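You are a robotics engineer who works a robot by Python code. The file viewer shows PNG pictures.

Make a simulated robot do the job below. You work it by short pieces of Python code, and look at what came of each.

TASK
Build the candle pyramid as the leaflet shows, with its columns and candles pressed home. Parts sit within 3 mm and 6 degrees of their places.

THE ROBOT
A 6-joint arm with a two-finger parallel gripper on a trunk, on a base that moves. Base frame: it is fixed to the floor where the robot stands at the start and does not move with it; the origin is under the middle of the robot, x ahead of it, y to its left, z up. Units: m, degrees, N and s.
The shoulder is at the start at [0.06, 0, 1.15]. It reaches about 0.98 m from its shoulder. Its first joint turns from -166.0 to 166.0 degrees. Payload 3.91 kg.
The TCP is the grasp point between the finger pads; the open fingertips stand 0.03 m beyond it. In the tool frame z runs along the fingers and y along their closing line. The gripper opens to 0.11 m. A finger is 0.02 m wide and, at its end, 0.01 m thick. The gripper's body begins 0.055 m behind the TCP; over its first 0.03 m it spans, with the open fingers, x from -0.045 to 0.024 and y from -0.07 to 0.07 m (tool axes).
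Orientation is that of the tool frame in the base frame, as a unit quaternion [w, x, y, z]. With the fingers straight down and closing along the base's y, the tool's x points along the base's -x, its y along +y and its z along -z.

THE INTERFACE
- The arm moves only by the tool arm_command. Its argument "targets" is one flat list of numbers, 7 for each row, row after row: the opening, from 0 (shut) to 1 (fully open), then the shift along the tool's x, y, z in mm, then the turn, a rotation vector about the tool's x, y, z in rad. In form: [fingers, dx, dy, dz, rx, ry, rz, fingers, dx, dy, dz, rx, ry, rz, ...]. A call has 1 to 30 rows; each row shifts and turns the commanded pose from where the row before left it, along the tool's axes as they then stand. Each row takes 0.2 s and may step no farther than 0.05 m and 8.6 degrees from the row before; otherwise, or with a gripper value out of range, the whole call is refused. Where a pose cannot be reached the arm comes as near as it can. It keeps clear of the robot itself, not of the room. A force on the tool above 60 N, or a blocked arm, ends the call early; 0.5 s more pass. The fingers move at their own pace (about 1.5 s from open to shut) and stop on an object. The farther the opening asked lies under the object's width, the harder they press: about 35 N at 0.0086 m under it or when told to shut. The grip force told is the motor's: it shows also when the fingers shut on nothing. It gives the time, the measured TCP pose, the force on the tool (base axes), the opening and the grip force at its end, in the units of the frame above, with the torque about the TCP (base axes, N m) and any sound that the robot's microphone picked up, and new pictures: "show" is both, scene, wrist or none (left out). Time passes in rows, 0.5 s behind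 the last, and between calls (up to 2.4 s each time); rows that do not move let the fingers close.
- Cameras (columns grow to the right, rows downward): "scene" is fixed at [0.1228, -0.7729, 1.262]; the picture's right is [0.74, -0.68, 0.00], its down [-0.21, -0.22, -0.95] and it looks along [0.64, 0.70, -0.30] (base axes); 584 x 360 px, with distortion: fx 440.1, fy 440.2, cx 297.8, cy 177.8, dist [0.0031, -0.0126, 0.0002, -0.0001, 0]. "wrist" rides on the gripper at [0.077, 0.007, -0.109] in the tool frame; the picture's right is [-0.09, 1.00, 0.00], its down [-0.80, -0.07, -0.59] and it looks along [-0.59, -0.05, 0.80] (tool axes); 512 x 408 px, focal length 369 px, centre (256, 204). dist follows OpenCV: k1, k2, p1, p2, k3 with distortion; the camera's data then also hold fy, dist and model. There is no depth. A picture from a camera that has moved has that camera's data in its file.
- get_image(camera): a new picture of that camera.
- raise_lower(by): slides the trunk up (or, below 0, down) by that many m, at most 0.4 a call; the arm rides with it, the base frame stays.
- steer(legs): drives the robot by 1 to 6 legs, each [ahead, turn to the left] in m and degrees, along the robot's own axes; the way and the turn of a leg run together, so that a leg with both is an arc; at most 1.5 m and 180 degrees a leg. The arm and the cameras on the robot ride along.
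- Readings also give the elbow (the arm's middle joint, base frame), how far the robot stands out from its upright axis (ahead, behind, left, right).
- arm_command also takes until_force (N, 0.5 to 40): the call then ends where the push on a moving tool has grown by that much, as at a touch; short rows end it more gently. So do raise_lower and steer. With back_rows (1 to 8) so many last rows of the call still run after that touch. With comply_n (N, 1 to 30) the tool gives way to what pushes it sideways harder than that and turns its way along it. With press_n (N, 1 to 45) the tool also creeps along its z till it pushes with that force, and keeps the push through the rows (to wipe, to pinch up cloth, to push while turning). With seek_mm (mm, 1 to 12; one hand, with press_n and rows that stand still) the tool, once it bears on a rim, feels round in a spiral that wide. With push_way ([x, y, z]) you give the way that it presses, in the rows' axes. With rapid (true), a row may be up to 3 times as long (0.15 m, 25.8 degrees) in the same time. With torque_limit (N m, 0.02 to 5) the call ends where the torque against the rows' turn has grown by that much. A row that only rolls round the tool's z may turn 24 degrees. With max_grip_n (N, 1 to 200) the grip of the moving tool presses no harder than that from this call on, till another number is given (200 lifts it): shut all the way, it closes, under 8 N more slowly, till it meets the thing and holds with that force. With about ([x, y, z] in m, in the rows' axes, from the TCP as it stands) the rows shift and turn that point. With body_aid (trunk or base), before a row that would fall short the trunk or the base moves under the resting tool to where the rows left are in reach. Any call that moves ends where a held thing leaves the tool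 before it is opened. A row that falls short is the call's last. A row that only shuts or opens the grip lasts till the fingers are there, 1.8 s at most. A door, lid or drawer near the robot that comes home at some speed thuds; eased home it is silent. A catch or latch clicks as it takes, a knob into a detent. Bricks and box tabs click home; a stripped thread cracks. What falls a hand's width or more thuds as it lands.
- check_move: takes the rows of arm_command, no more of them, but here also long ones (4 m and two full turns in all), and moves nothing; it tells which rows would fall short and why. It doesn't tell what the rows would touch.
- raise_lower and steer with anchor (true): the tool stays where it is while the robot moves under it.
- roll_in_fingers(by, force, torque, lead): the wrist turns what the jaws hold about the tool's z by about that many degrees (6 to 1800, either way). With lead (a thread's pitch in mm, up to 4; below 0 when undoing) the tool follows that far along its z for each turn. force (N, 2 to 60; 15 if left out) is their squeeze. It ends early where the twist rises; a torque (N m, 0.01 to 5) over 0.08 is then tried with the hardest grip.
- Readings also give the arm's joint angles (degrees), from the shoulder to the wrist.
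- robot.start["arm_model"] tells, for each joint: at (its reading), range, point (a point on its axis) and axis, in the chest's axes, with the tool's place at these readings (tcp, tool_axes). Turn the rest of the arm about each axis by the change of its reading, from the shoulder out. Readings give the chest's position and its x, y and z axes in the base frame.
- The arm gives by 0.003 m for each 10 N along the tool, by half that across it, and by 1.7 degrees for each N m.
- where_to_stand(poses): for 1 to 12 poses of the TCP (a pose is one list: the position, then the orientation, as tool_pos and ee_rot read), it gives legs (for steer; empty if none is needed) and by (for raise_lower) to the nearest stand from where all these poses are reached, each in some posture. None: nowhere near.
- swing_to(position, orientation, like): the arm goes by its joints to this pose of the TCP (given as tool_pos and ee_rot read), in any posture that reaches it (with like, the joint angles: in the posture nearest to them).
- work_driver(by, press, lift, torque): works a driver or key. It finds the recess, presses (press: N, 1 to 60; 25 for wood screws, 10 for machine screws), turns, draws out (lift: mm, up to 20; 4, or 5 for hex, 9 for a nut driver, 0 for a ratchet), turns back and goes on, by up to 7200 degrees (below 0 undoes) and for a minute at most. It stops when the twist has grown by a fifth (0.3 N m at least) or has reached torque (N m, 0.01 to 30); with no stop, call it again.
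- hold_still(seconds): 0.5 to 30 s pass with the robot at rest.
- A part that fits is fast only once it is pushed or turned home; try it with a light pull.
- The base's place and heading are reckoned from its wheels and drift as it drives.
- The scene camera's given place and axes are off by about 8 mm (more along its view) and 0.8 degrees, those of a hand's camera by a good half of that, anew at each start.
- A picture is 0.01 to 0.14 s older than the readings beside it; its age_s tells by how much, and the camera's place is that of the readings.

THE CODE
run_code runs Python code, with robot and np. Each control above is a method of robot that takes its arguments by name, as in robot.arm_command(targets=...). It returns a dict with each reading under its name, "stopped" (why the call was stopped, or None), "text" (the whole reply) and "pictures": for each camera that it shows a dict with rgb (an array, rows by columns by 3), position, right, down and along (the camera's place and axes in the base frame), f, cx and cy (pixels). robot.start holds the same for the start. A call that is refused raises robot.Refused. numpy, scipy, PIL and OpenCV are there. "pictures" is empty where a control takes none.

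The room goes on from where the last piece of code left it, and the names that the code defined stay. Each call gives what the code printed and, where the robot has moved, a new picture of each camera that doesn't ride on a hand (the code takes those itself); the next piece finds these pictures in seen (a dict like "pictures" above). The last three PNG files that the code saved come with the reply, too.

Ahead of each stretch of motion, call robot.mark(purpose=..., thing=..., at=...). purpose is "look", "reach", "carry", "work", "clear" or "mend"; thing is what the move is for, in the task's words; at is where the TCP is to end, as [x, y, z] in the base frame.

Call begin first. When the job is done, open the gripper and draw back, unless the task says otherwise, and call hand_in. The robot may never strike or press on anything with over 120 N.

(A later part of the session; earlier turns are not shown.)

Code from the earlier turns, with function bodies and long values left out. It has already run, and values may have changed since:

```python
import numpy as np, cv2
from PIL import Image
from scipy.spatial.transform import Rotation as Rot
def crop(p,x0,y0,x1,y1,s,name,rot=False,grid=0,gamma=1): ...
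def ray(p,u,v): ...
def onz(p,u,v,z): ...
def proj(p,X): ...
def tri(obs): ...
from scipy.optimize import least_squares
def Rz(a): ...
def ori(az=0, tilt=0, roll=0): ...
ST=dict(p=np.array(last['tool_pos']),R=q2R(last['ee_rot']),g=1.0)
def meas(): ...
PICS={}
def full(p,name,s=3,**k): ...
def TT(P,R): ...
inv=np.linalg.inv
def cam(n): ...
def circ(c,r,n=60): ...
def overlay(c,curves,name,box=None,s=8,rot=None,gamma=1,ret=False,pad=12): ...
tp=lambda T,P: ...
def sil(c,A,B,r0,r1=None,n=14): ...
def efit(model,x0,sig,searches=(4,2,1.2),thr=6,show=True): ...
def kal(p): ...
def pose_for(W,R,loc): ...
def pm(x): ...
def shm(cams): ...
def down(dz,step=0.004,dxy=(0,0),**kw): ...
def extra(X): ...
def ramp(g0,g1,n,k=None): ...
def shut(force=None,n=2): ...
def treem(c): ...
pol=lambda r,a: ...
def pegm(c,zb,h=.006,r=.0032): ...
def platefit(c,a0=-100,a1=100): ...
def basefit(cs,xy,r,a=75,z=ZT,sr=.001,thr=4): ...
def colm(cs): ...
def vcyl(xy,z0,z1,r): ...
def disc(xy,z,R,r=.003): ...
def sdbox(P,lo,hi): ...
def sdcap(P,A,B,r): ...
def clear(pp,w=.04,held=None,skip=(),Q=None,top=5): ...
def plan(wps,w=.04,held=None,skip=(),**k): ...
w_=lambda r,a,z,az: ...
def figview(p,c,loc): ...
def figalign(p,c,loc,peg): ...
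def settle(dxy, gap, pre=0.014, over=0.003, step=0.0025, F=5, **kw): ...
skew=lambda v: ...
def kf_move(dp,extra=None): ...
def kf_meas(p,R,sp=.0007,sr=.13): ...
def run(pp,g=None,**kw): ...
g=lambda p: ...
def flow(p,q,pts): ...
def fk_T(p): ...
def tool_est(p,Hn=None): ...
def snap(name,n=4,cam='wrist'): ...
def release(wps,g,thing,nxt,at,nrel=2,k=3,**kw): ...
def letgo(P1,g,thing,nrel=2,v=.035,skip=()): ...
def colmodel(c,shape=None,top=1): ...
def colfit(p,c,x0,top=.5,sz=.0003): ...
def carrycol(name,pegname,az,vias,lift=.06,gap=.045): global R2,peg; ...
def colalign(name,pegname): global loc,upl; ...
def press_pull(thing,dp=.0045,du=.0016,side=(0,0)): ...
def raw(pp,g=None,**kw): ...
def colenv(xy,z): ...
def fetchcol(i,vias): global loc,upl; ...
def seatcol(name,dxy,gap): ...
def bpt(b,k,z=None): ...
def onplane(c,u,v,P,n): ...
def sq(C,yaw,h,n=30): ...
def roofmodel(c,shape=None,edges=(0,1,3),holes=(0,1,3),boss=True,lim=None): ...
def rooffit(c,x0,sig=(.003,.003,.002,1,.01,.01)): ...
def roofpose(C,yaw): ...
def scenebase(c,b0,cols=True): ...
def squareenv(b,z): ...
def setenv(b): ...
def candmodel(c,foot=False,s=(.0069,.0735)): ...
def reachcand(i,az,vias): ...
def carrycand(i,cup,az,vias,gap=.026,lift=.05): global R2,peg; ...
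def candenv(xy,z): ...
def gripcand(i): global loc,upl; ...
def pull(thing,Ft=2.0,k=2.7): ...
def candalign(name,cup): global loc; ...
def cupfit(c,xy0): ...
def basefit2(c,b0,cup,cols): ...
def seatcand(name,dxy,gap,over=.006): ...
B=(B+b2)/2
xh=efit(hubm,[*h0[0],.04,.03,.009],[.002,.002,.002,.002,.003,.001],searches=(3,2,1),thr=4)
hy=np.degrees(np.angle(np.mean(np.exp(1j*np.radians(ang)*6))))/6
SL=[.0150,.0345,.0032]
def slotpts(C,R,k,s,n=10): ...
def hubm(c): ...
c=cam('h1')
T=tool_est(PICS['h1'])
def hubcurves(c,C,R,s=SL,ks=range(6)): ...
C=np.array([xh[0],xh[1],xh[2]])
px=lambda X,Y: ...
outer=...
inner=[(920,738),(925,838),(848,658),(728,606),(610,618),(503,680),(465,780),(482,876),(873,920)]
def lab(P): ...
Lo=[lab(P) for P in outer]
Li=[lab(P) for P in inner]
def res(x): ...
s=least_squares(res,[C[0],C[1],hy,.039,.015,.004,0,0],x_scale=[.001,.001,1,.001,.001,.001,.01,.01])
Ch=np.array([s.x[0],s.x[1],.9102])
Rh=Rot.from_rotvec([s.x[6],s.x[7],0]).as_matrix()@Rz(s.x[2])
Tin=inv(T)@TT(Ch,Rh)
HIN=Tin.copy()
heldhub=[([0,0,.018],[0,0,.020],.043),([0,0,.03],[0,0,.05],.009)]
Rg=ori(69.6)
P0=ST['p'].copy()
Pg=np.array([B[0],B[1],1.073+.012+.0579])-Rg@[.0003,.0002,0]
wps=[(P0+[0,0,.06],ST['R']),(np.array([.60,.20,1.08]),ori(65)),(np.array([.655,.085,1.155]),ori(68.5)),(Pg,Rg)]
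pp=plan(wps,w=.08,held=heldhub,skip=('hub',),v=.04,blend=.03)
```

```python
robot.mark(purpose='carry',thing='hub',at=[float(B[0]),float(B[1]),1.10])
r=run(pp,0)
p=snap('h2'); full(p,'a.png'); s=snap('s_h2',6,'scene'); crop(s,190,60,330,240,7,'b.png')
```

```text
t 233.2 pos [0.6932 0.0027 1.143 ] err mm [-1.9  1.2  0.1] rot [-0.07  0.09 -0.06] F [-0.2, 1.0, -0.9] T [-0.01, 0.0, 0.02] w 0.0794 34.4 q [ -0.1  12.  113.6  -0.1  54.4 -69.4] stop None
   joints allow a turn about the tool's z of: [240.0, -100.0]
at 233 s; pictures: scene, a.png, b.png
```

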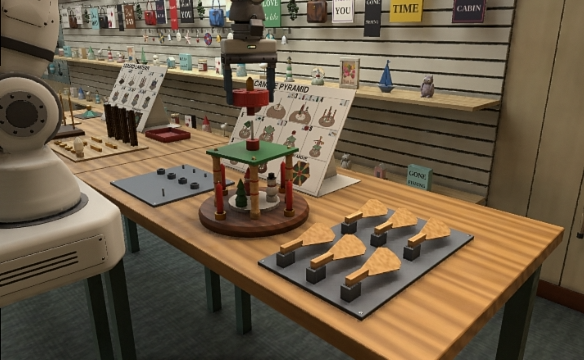

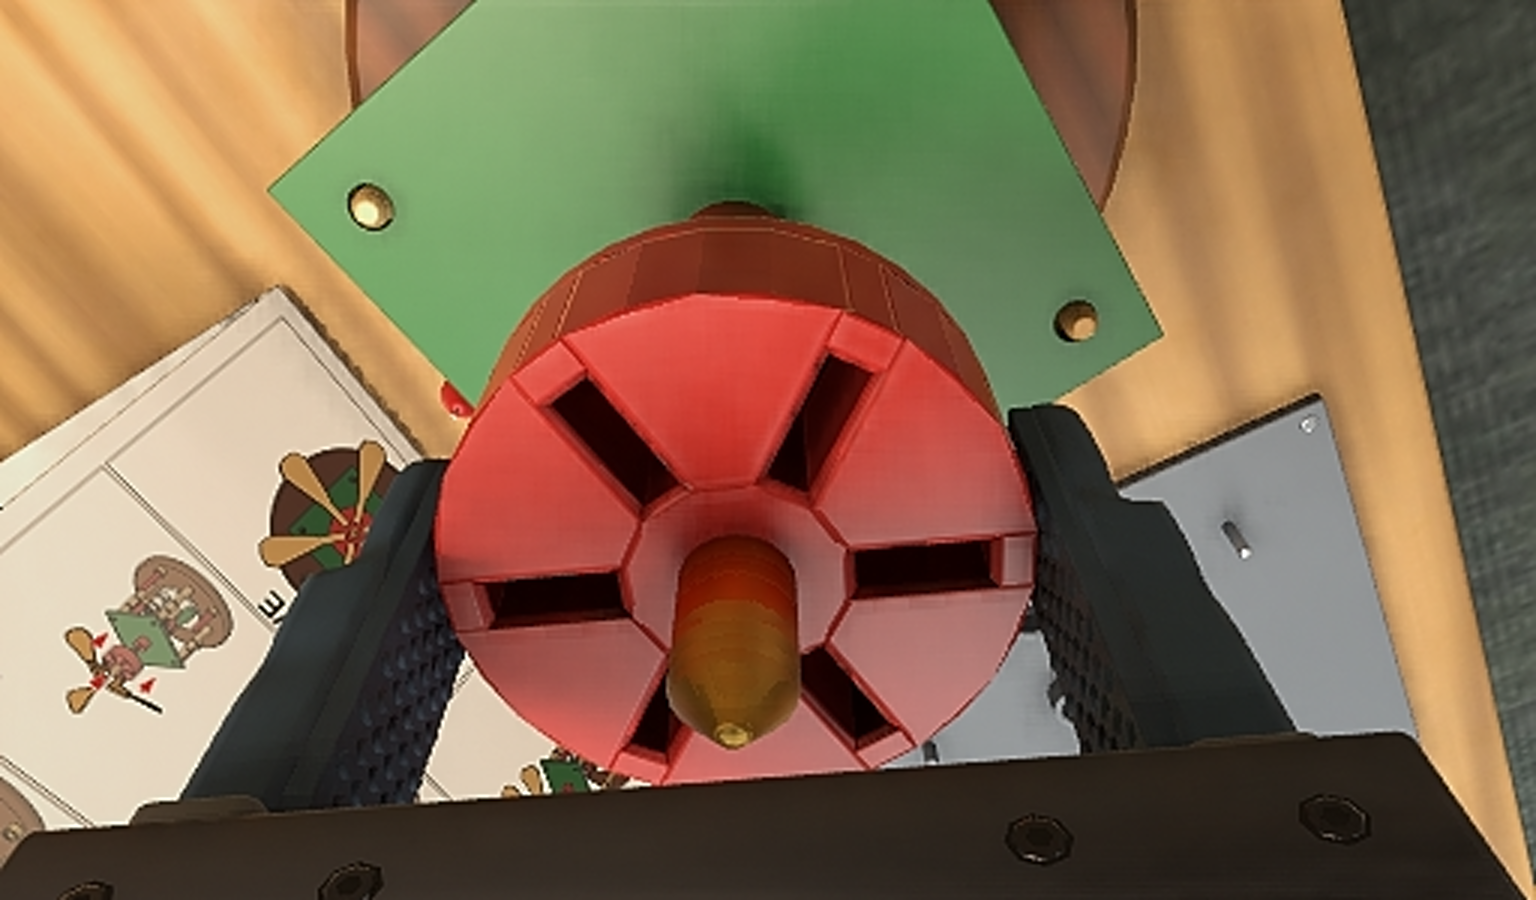

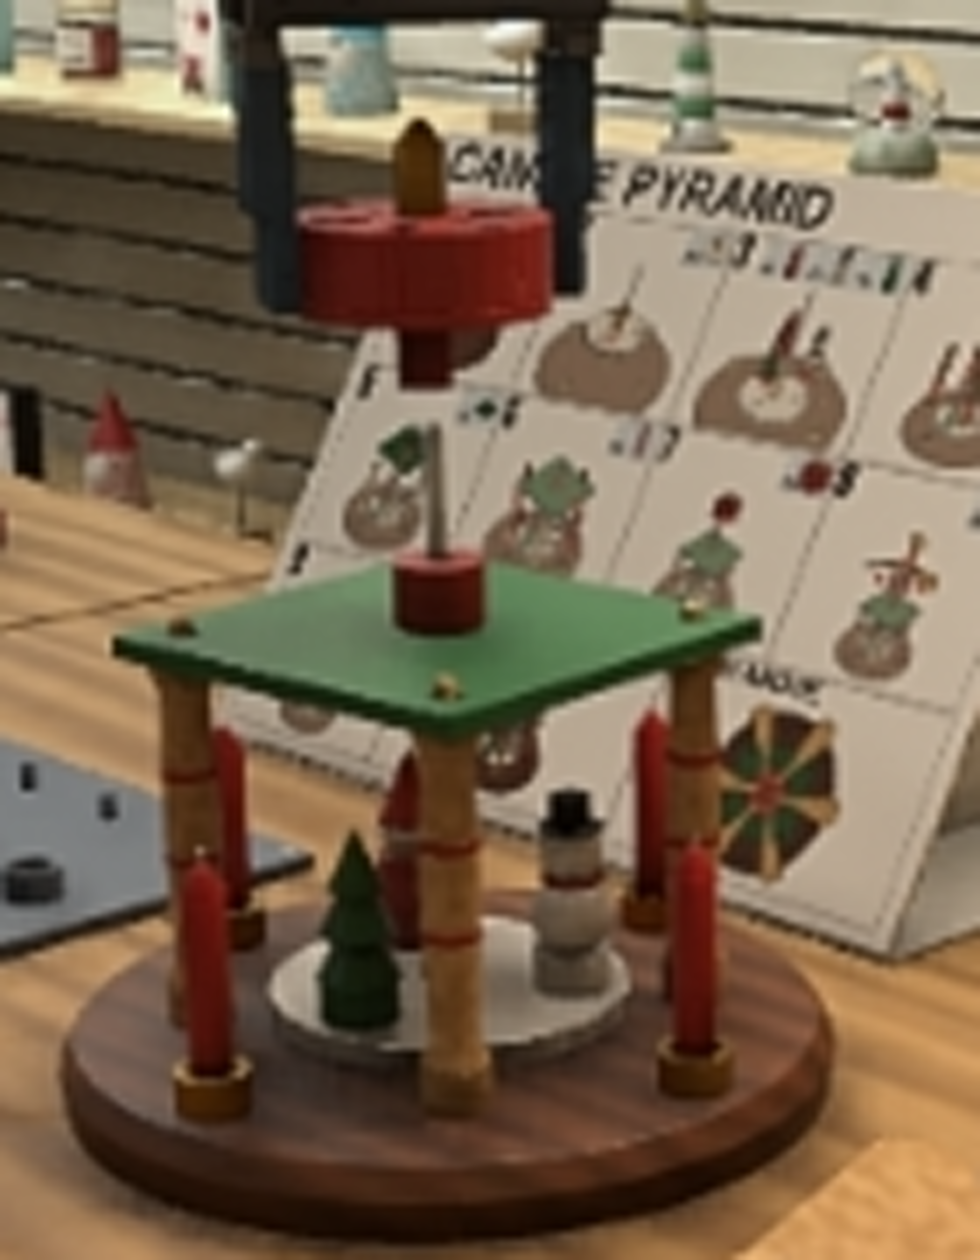

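```python
c=cam('h2'); T=tool_est(PICS['h2']); Th=T@HIN; foot=tp(Th,np.array([0,0,-.0535])); print('tcp',T[:3,3],'foot',foot,'ST',ST['p'])
f3=lambda X,Y:(X/3-.5,Y/3-.5)
pa=onz(c,*f3(373,212),1.0135); pb=onz(c,*f3(1082,326),1.0135); print('pegs',pa,pb,(pa+pb)/2,np.linalg.norm(pa-pb)/2,np.degrees(np.arctan2(*(pa-pb)[1::-1])))
ca=onz(c,*f3(268,190),1.0093); cb=onz(c,*f3(1163,335),1.0093); print('corners',ca,cb,(ca+cb)/2,np.linalg.norm(ca-cb)/2/np.sqrt(2))
def roofm(x):
    msk=lambda uv:(np.hypot(uv[:,0]-245,(uv[:,1]-175))>112)
    return [(c,e,msk) for e in sq(np.array([x[0],x[1],x[3]]),x[2],.0733,50)]
xr=efit(roofm,[B[0],B[1],B[2],1.0093],[.003,.003,1,.001],searches=(3,1.5,1))
overlay(c,[m[1] for m in roofm(xr)]+[circ([xr[0],xr[1],1.0093],.0147)],'a.png',box=(60,0,420,180),s=4,rot=False)
cs=cam('s_h2')
def m1(y):
    u=np.array([.81,-.59,0]); C=np.array([B[0],B[1],0])+u*y[0]
    return [(cs,e) for e in sil(cs,C+[0,0,1.04],C+[0,0,1.066],.003,n=14)]
def m2(y):
    u=np.array([.81,-.59,0]); C=np.r_[foot[:2],0]+u*y[0]
    return [(cs,e) for e in sil(cs,C+[0,0,1.087],C+[0,0,1.098],.0086,n=8)]+[(cs,e) for e in sil(cs,C+[0,0,1.146],C+[0,0,1.157],.008,n=8)]
y1=efit(m1,[0],[.003],searches=(1.5,1)); y2=efit(m2,[0],[.003],searches=(1.5,1))
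overlay(cs,[m[1] for m in m1(y1)+m2(y2)],'b.png',box=(230,70,275,150),s=14)
print('scene: shaft-hub along u',y1[0]-y2[0]+np.array([.81,-.59])@(B[:2]-foot[:2]),'wrist:',np.array([.81,-.59])@(xr[:2]-foot[:2]), xr[:2]-foot[:2])
```

```text
tcp [0.6935 0.002  1.1431] foot [[0.6931 0.0015 1.0852]] ST [0.694  0.0019 1.143 ]
pegs [ 0.761  -0.0446  1.0135] [0.6293 0.0488 1.0135] [0.6951 0.0021 1.0135] 0.08071550672336014 -35.323935924914274
corners [ 0.7805 -0.058   1.0093] [0.6121 0.0615 1.0093] [0.6963 0.0018 1.0093] 0.07298538428051746
fit [0.6964 0.002  9.698  1.0093] sd [0.0001 0.0001 0.0502 0.0001] n 79 med px 0.23
fit [0.001] sd [0.0002] n 27 med px 0.14
Traceback (most recent call last):
  File "code114", line 18, in <module>
    y1=efit(m1,[0],[.003],searches=(1.5,1)); y2=efit(m2,[0],[.003],searches=(1.5,1))
                                                ~~~~^^^^^^^^^^^^^^^^^^^^^^^^^^^^^^^^
  File "code20", line 27, in efit
    E=[edge_pts(m[0],m[1],se,thr,*(m[2:])) for m in model(x)]
                                                    ~~~~~^^^
  File "code114", line 16, in m2
    u=np.array([.81,-.59,0]); C=np.r_[foot[:2],0]+u*y[0]
                                ~~~~~^^^^^^^^^^^^
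ValueError: all the input arrays must have same number of dimensions, but the array at index 0 has 2 dimension(s) and the array at index 1 has 1 dimension(s)
at 233 s; pictures: a.png
```

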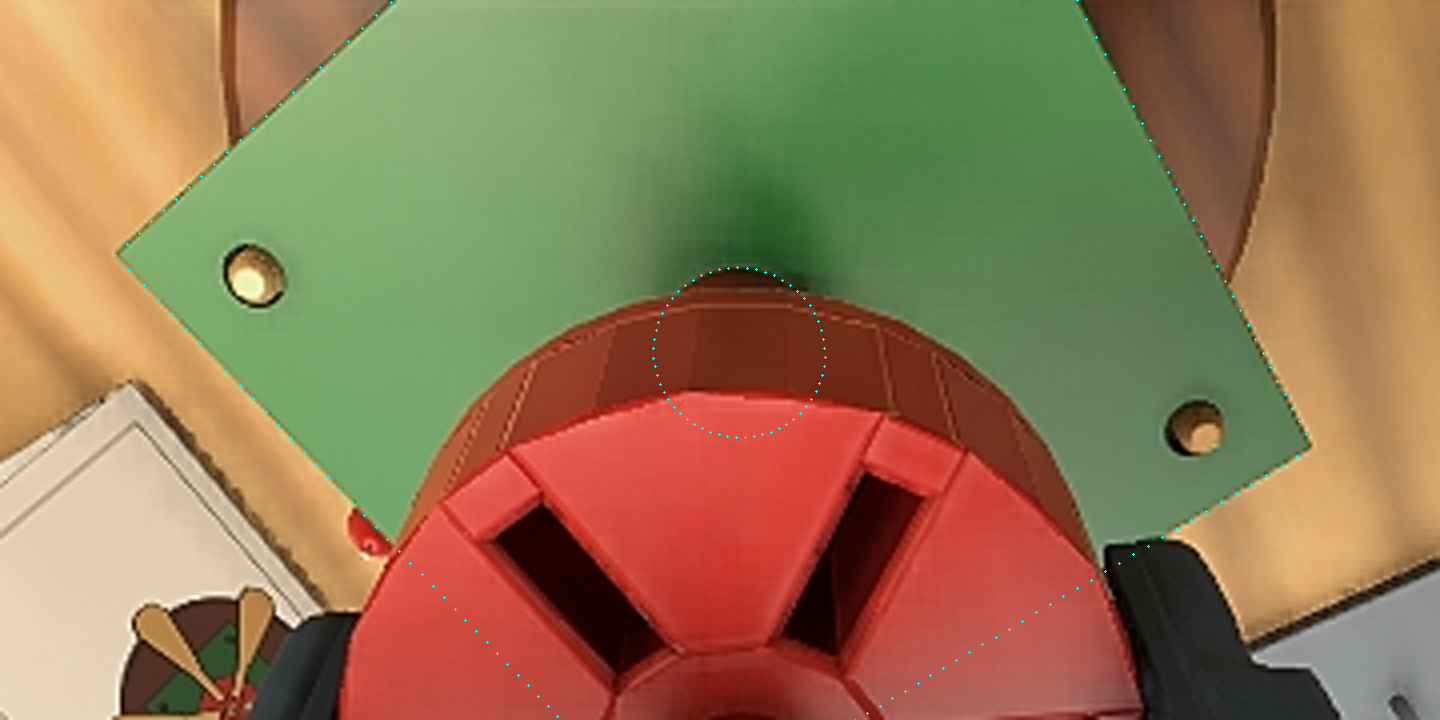

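```python
foot=foot.ravel()
y2=efit(m2,[0],[.003],searches=(1.5,1))
overlay(cs,[m[1] for m in m1(y1)+m2(y2)],'b.png',box=(230,70,275,150),s=14)
print('scene: shaft-hub along u',y1[0]-y2[0]+np.array([.81,-.59])@(B[:2]-foot[:2]),'wrist:',np.array([.81,-.59])@(xr[:2]-foot[:2]), xr[:2]-foot[:2], np.array([.81,-.59])@(((pa+pb)/2)[:2]-foot[:2]))
```

```text
fit [0.0005] sd [0.0002] n 32 med px 0.10
scene: shaft-hub along u 0.0019322719565479907 wrist: 0.0023243409246239788 [0.0032 0.0005] 0.0012804247095377006
at 233 s; pictures: b.png
```

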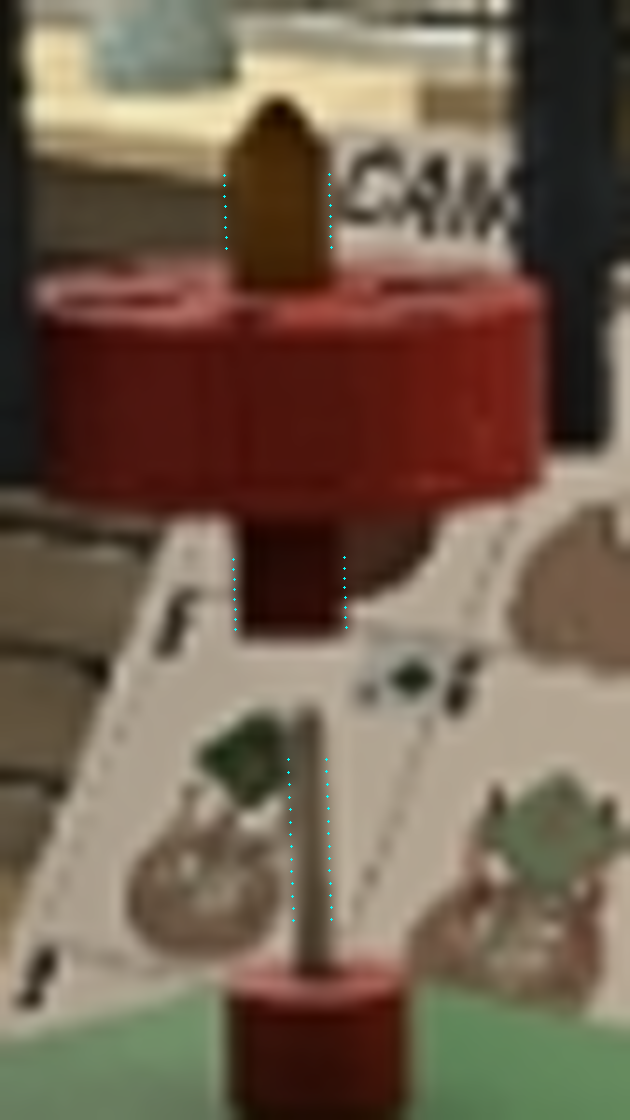

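```python
P=ST['p'].copy(); R=ST['R']; d=np.array([.0024,.0003,0])
zs=[.002,.005,.008,.011,.014,.018,.022,.026,.030,.034,.038,.042,.046,.050,.054]
pp=[(P+d*min(1,(i+1)/2)-[0,0,z],R) for i,z in enumerate(zs)]
z0=meas()[0][2]; r=run(pp,until_force=4); print('went',z0-meas()[0][2])
p=snap('h3'); full(p,'a.png'); s=snap('s_h3',6,'scene'); crop(s,190,60,330,240,7,'b.png')
```

```text
t 236.3 pos [0.6956 0.0022 1.1079] err mm [-0.8 -0.  18.9] rot [0.13 0.06 0.05] F [-1.1, 0.7, 1.0] T [-0.03, 0.03, -0.01] w 0.0794 35.2 q [  0.   15.2 115.7   0.2  49.3 -69.6] stop stopped in row 13: the force on the tool changed by as much as was asked; the commanded pose now lies on the row's line, as far along as the tool got
   joints allow a turn about the tool's z of: [240.0, -100.0] | stopped in row 13: the force on the tool changed by as much as was asked; the commanded pose now lies on the row's line, as far along as the tool got
went 0.03509999999999991
at 236 s; pictures: scene, a.png, b.png
```

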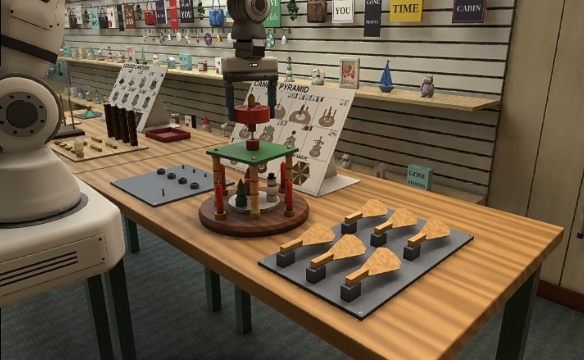

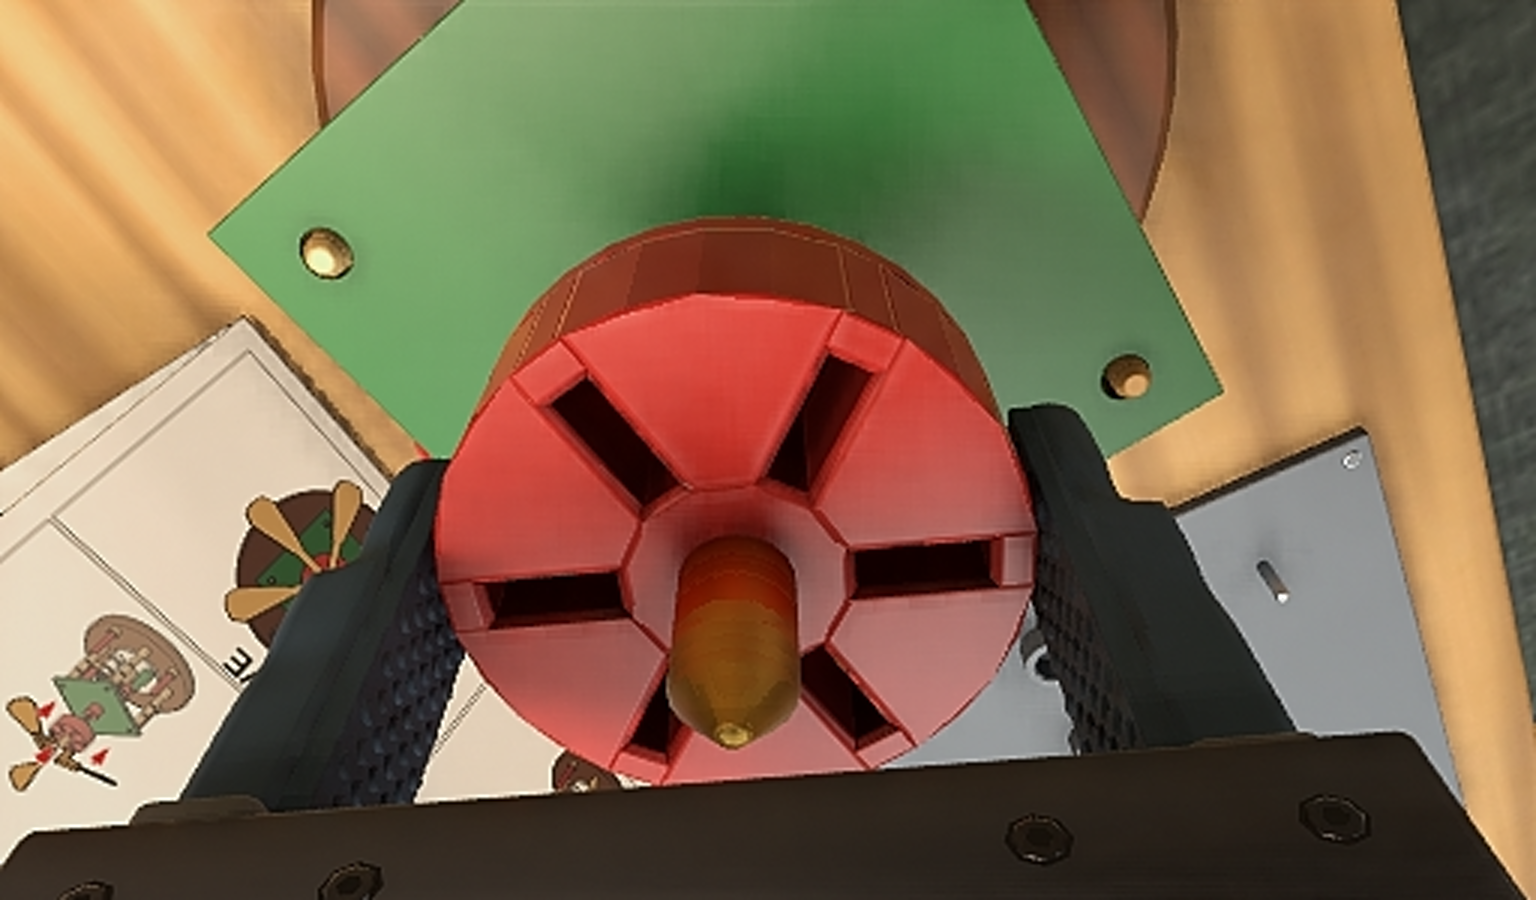

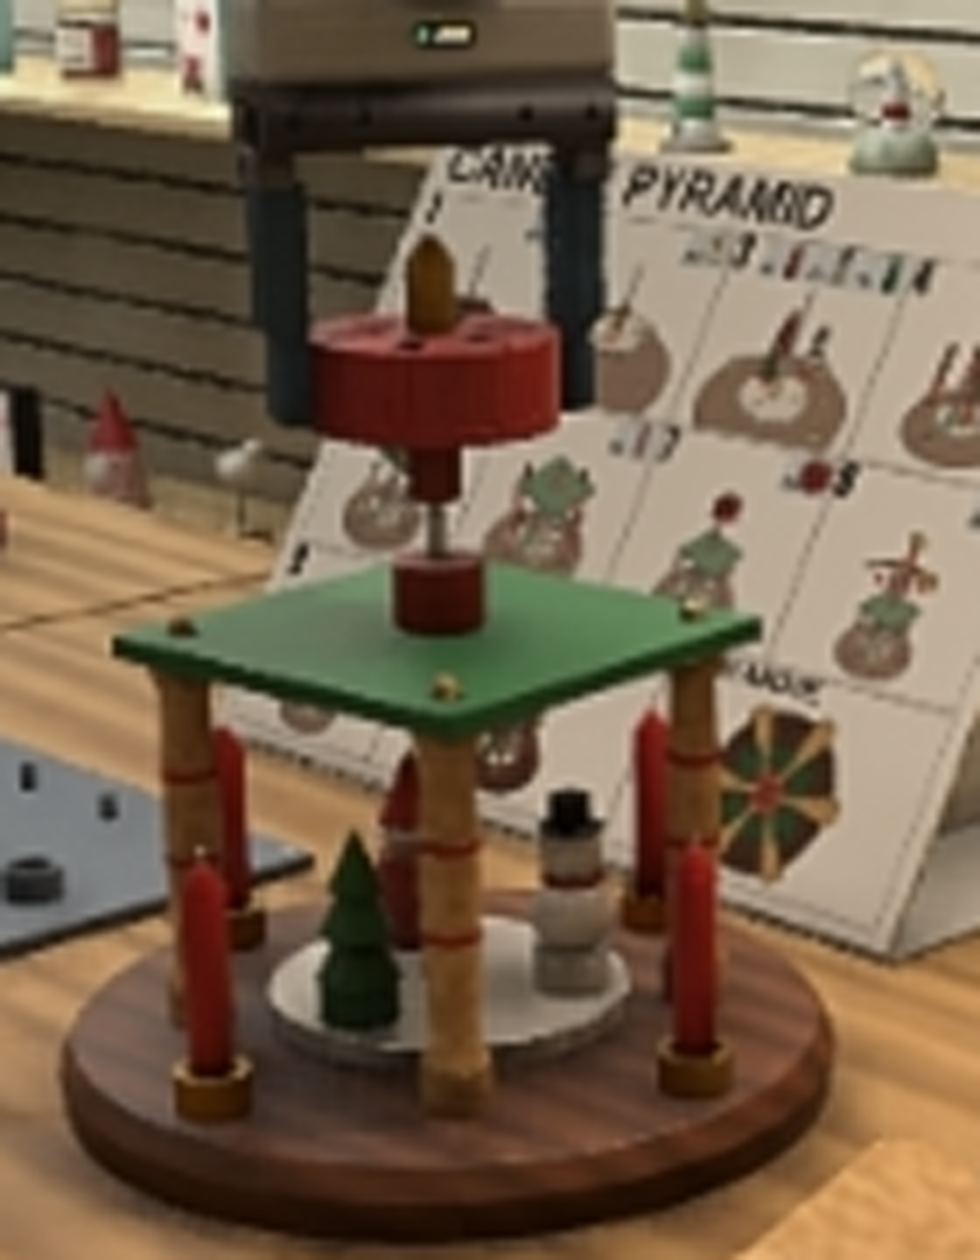

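```python
ST['p']=tool_est(PICS['h3'])[:3,3].copy() if np.linalg.norm(ST['p']-meas()[0])>.003 else ST['p']
print(ST['p'],meas()[0])
s=snap('s_rack',12,'scene'); crop(s,250,190,480,325,7,'a.png',grid=10,gamma=.8)
ims=[]
for n in ['pl2','pl3','pl4','sh1','sh2','sh3']:
    ims.append(PICS[n]['rgb'][:300][::-1,::-1])
Image.fromarray(np.vstack([np.hstack(ims[:3]),np.hstack(ims[3:])])).save('b.png')
crop(PICS['pl1'],20,0,260,140,6,'c.png',grid=10,gamma=.9)
```

```text
[0.6956 0.002  1.1075] [0.6956 0.0022 1.1079]
at 236 s; pictures: a.png, b.png, c.png
```

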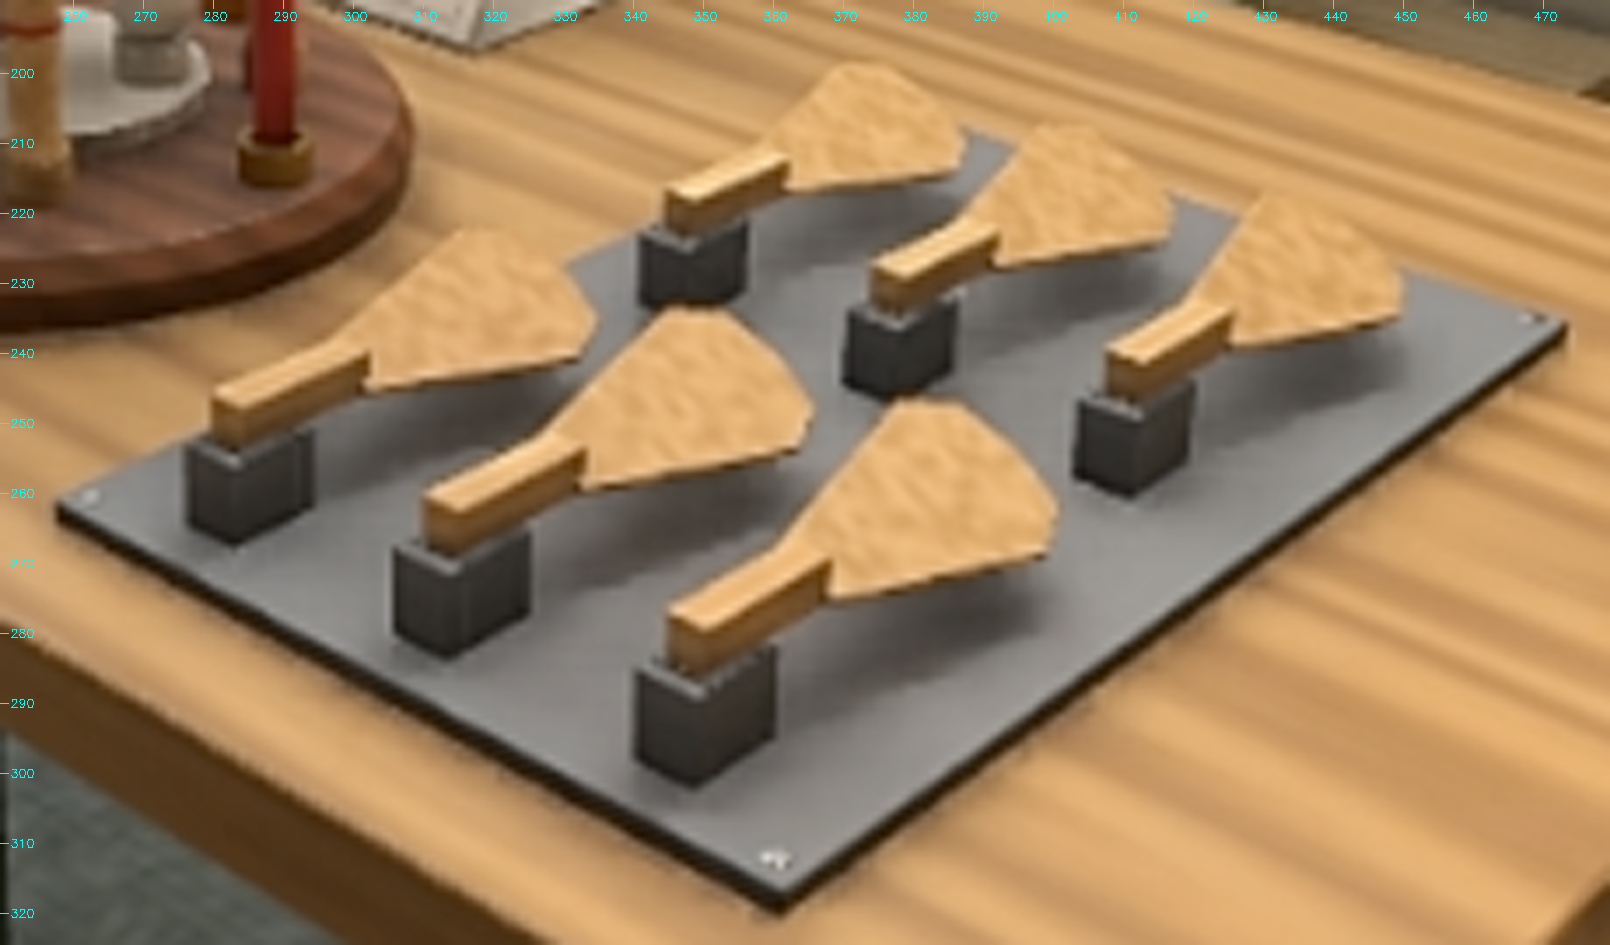

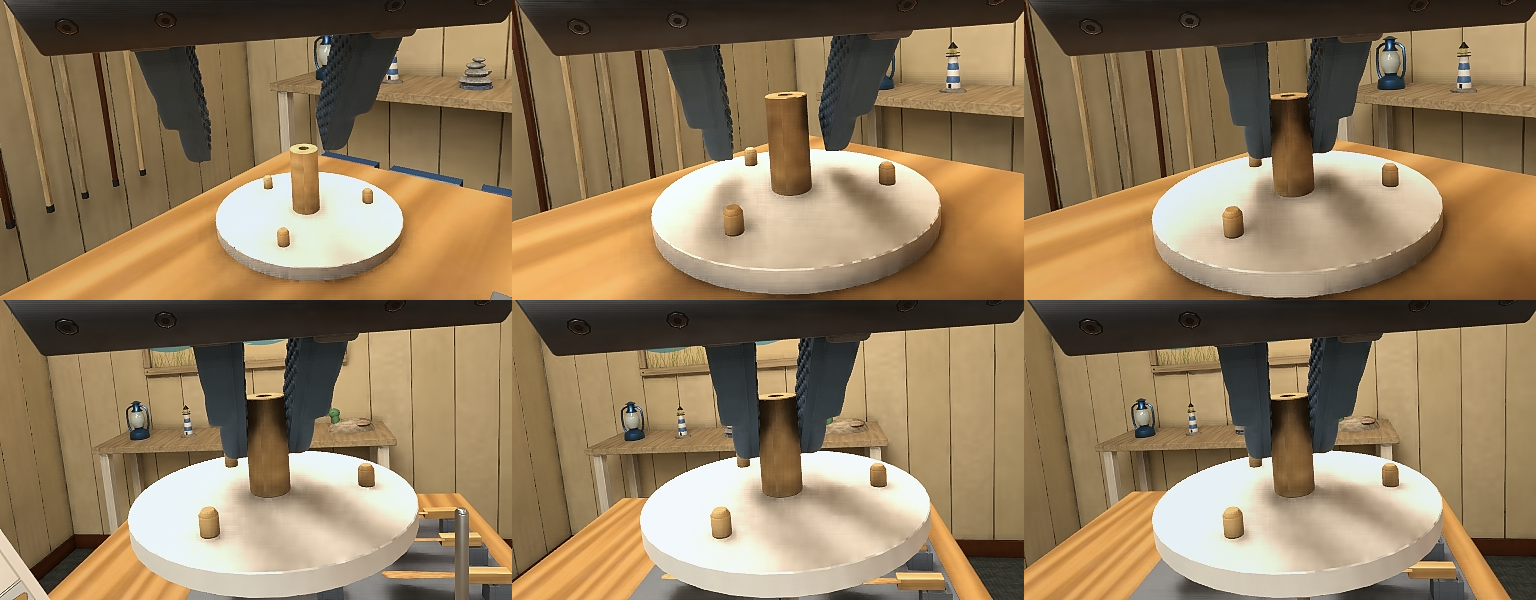

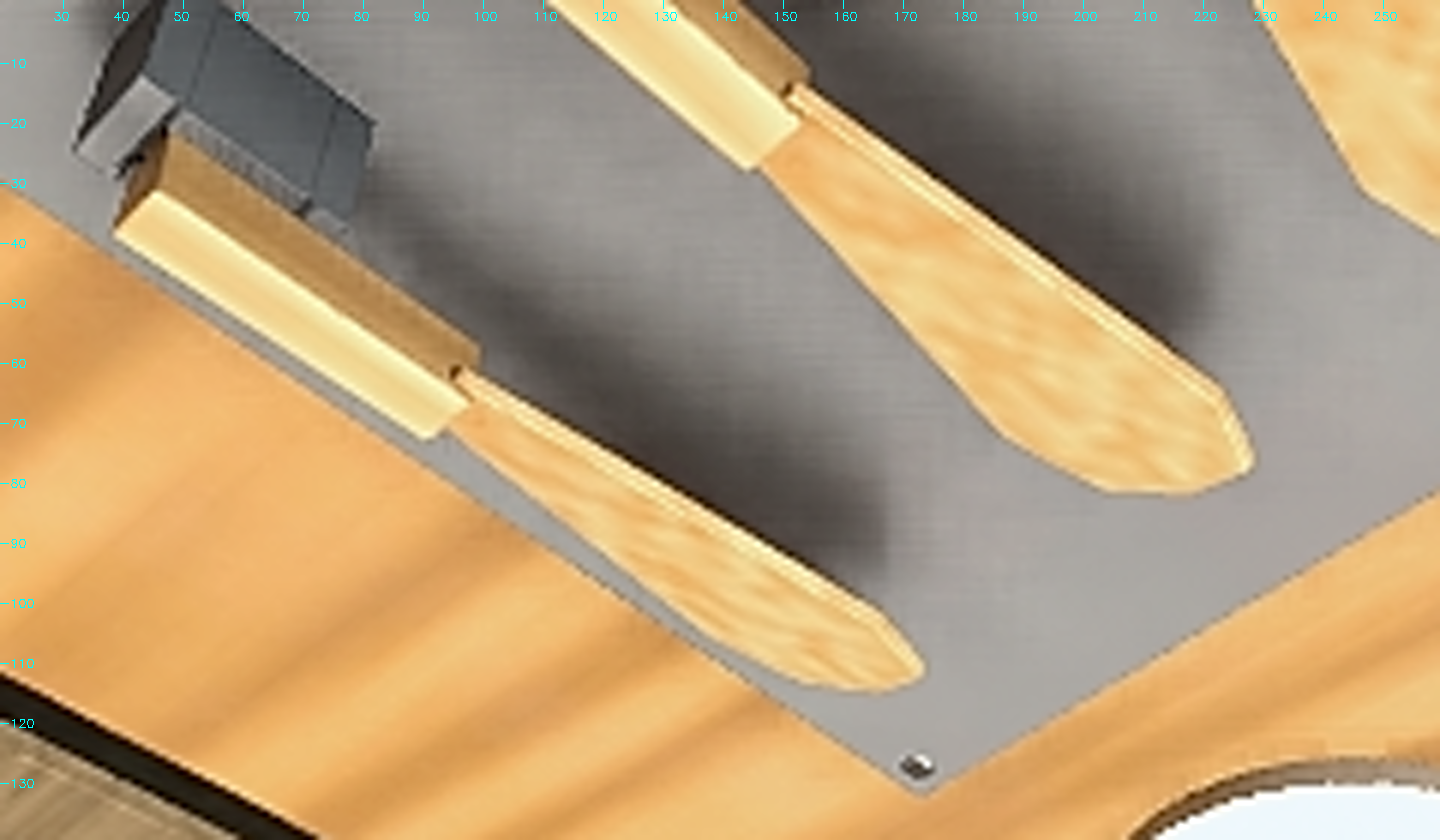

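```python
cs=cam('s_rack'); cp=cam('pl1'); c4=cam('sh4')
S=lambda X,Y:(249.5+X/7,189.5+Y/7); Pp=lambda X,Y:(19.5+X/6,-.5+Y/6)
print(tri([(cs,*S(1106,347)),(cp,*Pp(158,192))])); print(tri([(cs,*S(1133,356)),(cp,*Pp(114,234))])); print(tri([(cs,*S(1232,308)),(cp,*Pp(428,440))])); print(tri([(cs,*S(999,228)),(cp,*Pp(752,171))]))
print(tri([(cs,*S(212,392)),(c4,*f3(247,633))]),tri([(cs,*S(424,493)),(c4,*f3(304,655))]),tri([(cs,*S(668,609)),(c4,*f3(347,673))]))
for nm,L in dict(hn=[(232,545),(447,659),(692,789),(892,400),(1128,498)],hl=[(187,523),(393,634),(634,758),(640,298),(843,383),(1073,477)],hr=[(315,505),(531,613),(777,733),(748,290),(957,368),(1193,462)]).items():
    print(nm,np.array([onz(cs,*S(*a),.8567)[:2] for a in L]).round(4).tolist())
for z in (.898,):
  for nm,L in dict(il=[(212,392),(424,493),(668,609),(664,190),(871,262),(1106,347)],ir=[(238,404),(455,506),(702,622),(689,198),(898,271),(1133,356)],o=[(369,349),(586,447),(832,558),(789,157),(999,228),(1232,308)]).items():
    print(nm,np.array([onz(cs,*S(*a),z)[:2] for a in L]).round(4).tolist())
  print([onz(cp,*Pp(*a),z).round(4) for a in [(158,192),(114,234),(472,403),(428,440),(803,122),(752,171)]])
crop(PICS['sh4'],60,160,200,235,10,'a.png',rot=True,gamma=.8)
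```

```text
(array([ 0.7743, -0.3701,  0.895 ]), [array([ 0.1, -0.1]), array([-0.1, -0.3])])
(array([ 0.7737, -0.3793,  0.8964]), [array([ 0.3, -0.2]), array([-0.2, -1. ])])
(array([ 0.8217, -0.3783,  0.894 ]), [array([ 0., -0.]), array([-0. , -0.1])])
(array([ 0.8179, -0.3035,  0.8939]), [array([ 0.1, -0. ]), array([-0. , -0.2])])
(array([ 0.5799, -0.2317,  0.8955]), [array([ 0., -0.]), array([-0., -0.])]) (array([ 0.5841, -0.3057,  0.8951]), [array([-0.1,  0.2]), array([0.3, 0.2])]) (array([ 0.5886, -0.3807,  0.8954]), [array([-0.,  0.]), array([0., 0.])])
hn [[0.577, -0.2425], [0.5808, -0.3182], [0.5845, -0.3936], [0.768, -0.3064], [0.7702, -0.3833]]
hl [[0.5756, -0.2261], [0.5788, -0.3014], [0.5837, -0.3766], [0.7639, -0.2138], [0.7658, -0.2905], [0.7688, -0.3668]]
hr [[0.6067, -0.2415], [0.6108, -0.3172], [0.6159, -0.392], [0.7926, -0.2321], [0.7978, -0.3066], [0.8002, -0.3838]]
il [[0.5768, -0.2354], [0.5811, -0.3092], [0.5855, -0.3834], [0.7585, -0.2264], [0.7644, -0.2987], [0.7687, -0.3734]]
ir [[0.5775, -0.2448], [0.5822, -0.3186], [0.587, -0.3921], [0.7596, -0.2352], [0.7653, -0.3075], [0.7695, -0.3812]]
o [[0.6231, -0.2444], [0.6266, -0.3194], [0.6301, -0.3939], [0.8053, -0.235], [0.81, -0.3088], [0.814, -0.3826]]
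[array([ 0.7736, -0.3677,  0.898 ]), array([ 0.7739, -0.3786,  0.898 ]), array([ 0.8194, -0.3638,  0.898 ]), array([ 0.82  , -0.3749,  0.898 ]), array([ 0.815 , -0.2902,  0.898 ]), array([ 0.8162, -0.3011,  0.898 ])]
at 236 s; pictures: a.png
```

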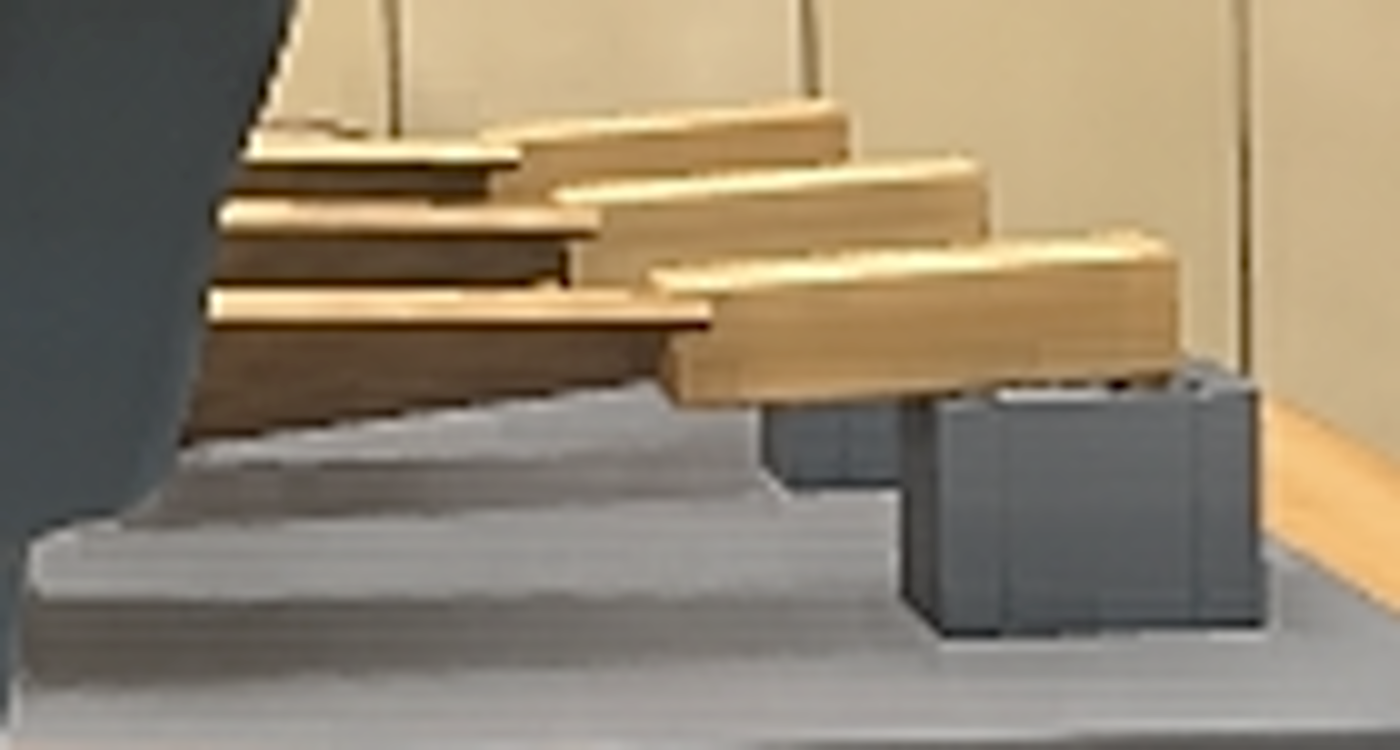

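```python
L=PICS['leaf1']
a=crop(L,65,90,215,185,9,'a.png',rot=True)
a=crop(L,65,0,430,95,4,'b.png',rot=True)
crop(PICS['h3'],0,155,130,275,9,'c.png',rot=True)
```

```text
at 236 s; pictures: a.png, b.png, c.png
```

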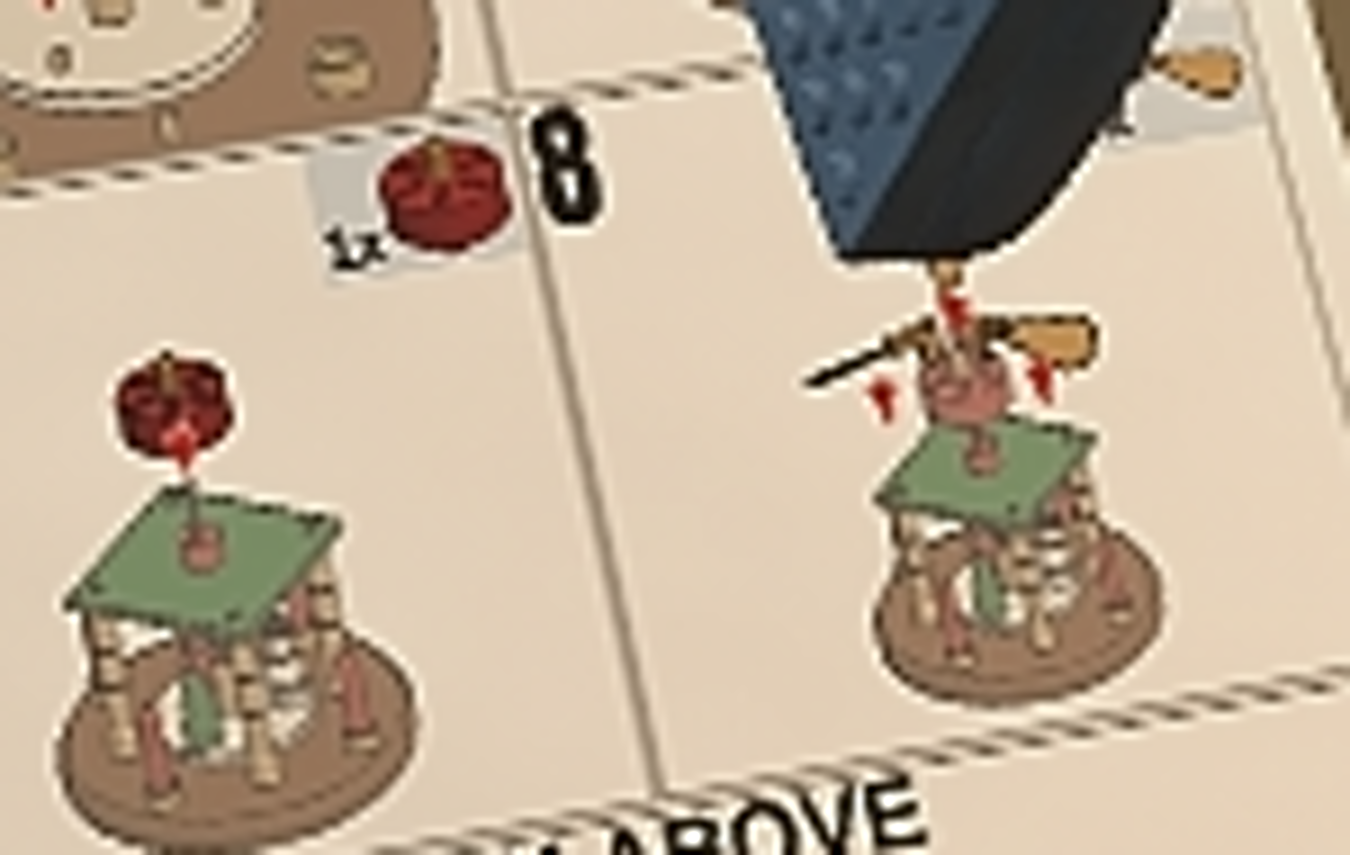

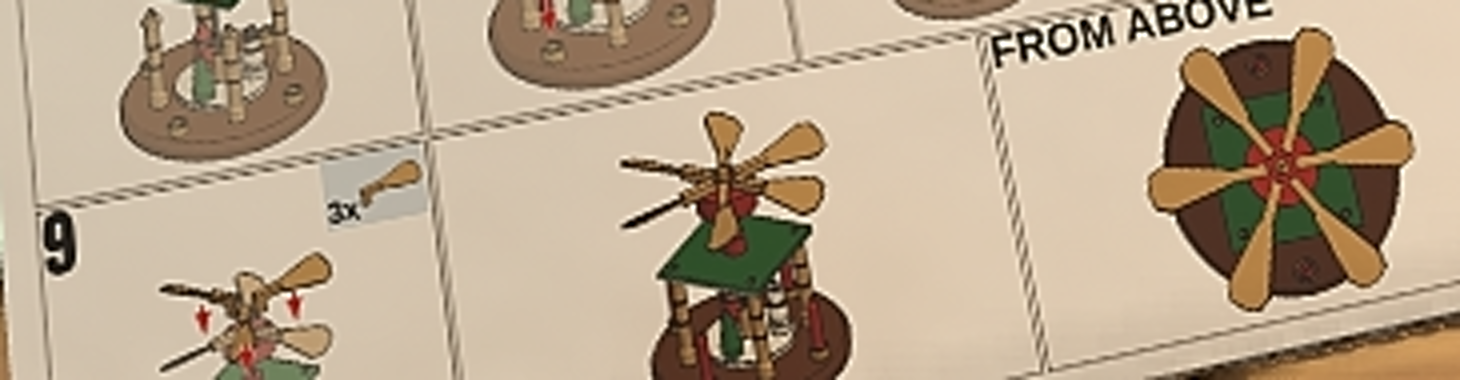

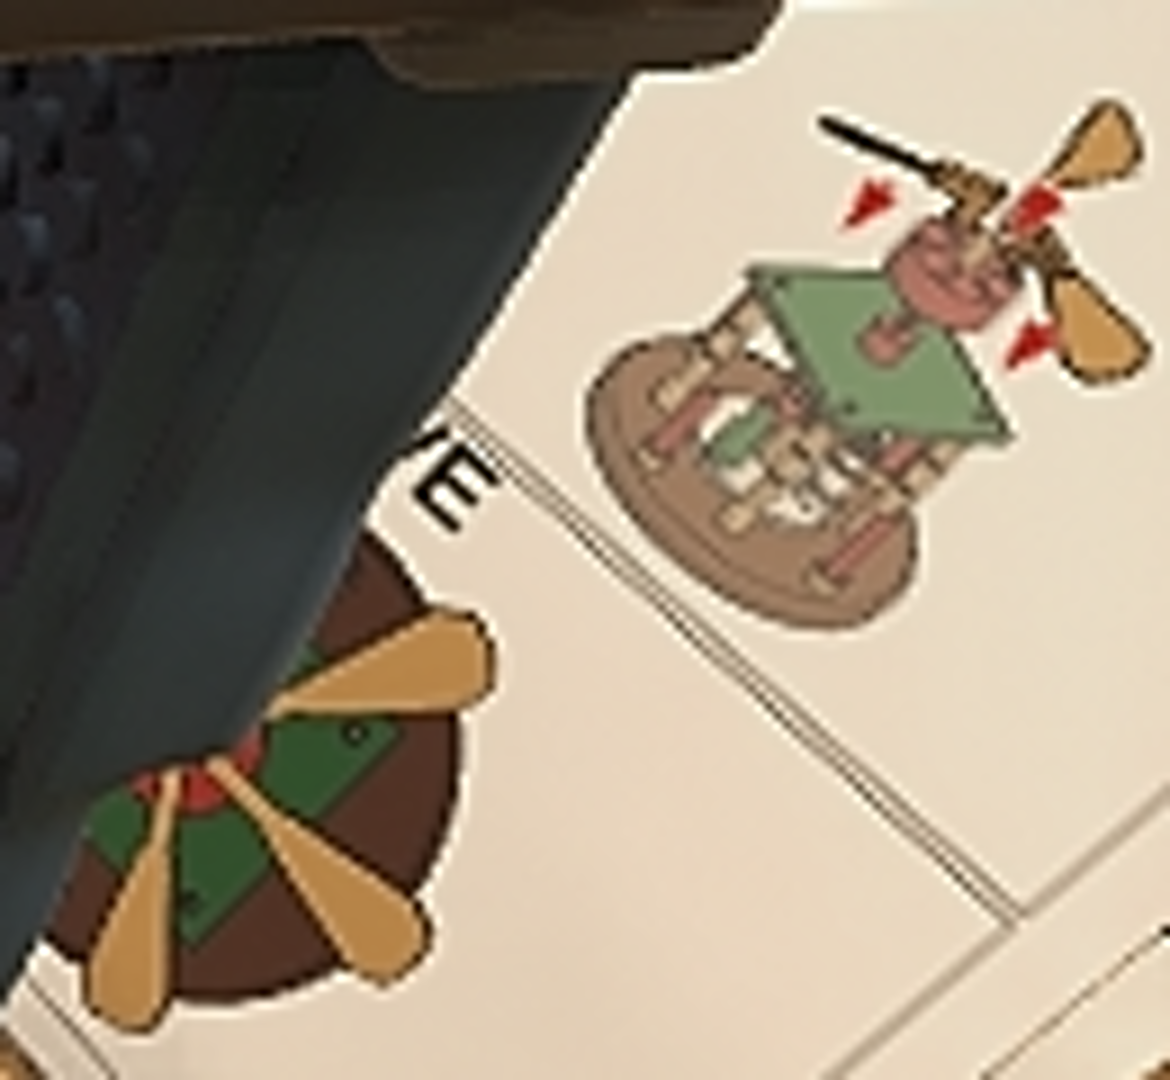

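```python
RY=3.3
ROOT={'n0':(0.5802,-0.2367),'n1':(0.5844,-0.3107),'n2':(0.5889,-0.3857),'f0':(0.766,-0.2262),'f1':(0.770,-0.3005),'f2':(0.7746,-0.3751)}
Ry=lambda a:Rot.from_euler('y',a,degrees=True).as_matrix(); Rx=lambda a:Rot.from_euler('x',a,degrees=True).as_matrix()
def rackT(k,droop=1.7): return TT(np.r_[ROOT[k],.8955],Rz(RY)@Ry(droop))
# paddle outline from the scene picture, blade n2
Tb=rackT('n2')
def onplane(c,uv,T,tilt):
    o,d=ray(c,*uv); n=T[:3,:3]@Rx(tilt)@[0,0,1]; q=T[:3,3]+T[:3,:3]@[0,0,-.005]; X=o+d*((q-o)@n)/(d@n); return Rx(tilt).T@(T[:3,:3].T@(X-q))
for tilt in (25,30,35):
    print(tilt,[ (onplane(cs,S(*a),Tb,tilt)[:2]*1000).round(0).tolist() for a in [(778,548),(895,400),(962,405),(1025,455),(1060,510),(1045,553),(830,598)]])
```

```text
25 [[44.0, 7.0], [115.0, 26.0], [133.0, 17.0], [136.0, -3.0], [129.0, -20.0], [112.0, -27.0], [44.0, -9.0]]
30 [[43.0, 7.0], [113.0, 26.0], [131.0, 16.0], [136.0, -3.0], [131.0, -19.0], [115.0, -27.0], [45.0, -9.0]]
35 [[42.0, 7.0], [110.0, 25.0], [129.0, 16.0], [136.0, -3.0], [133.0, -19.0], [118.0, -26.0], [46.0, -9.0]]
at 236 s; pictures: none, as the robot has not moved
```

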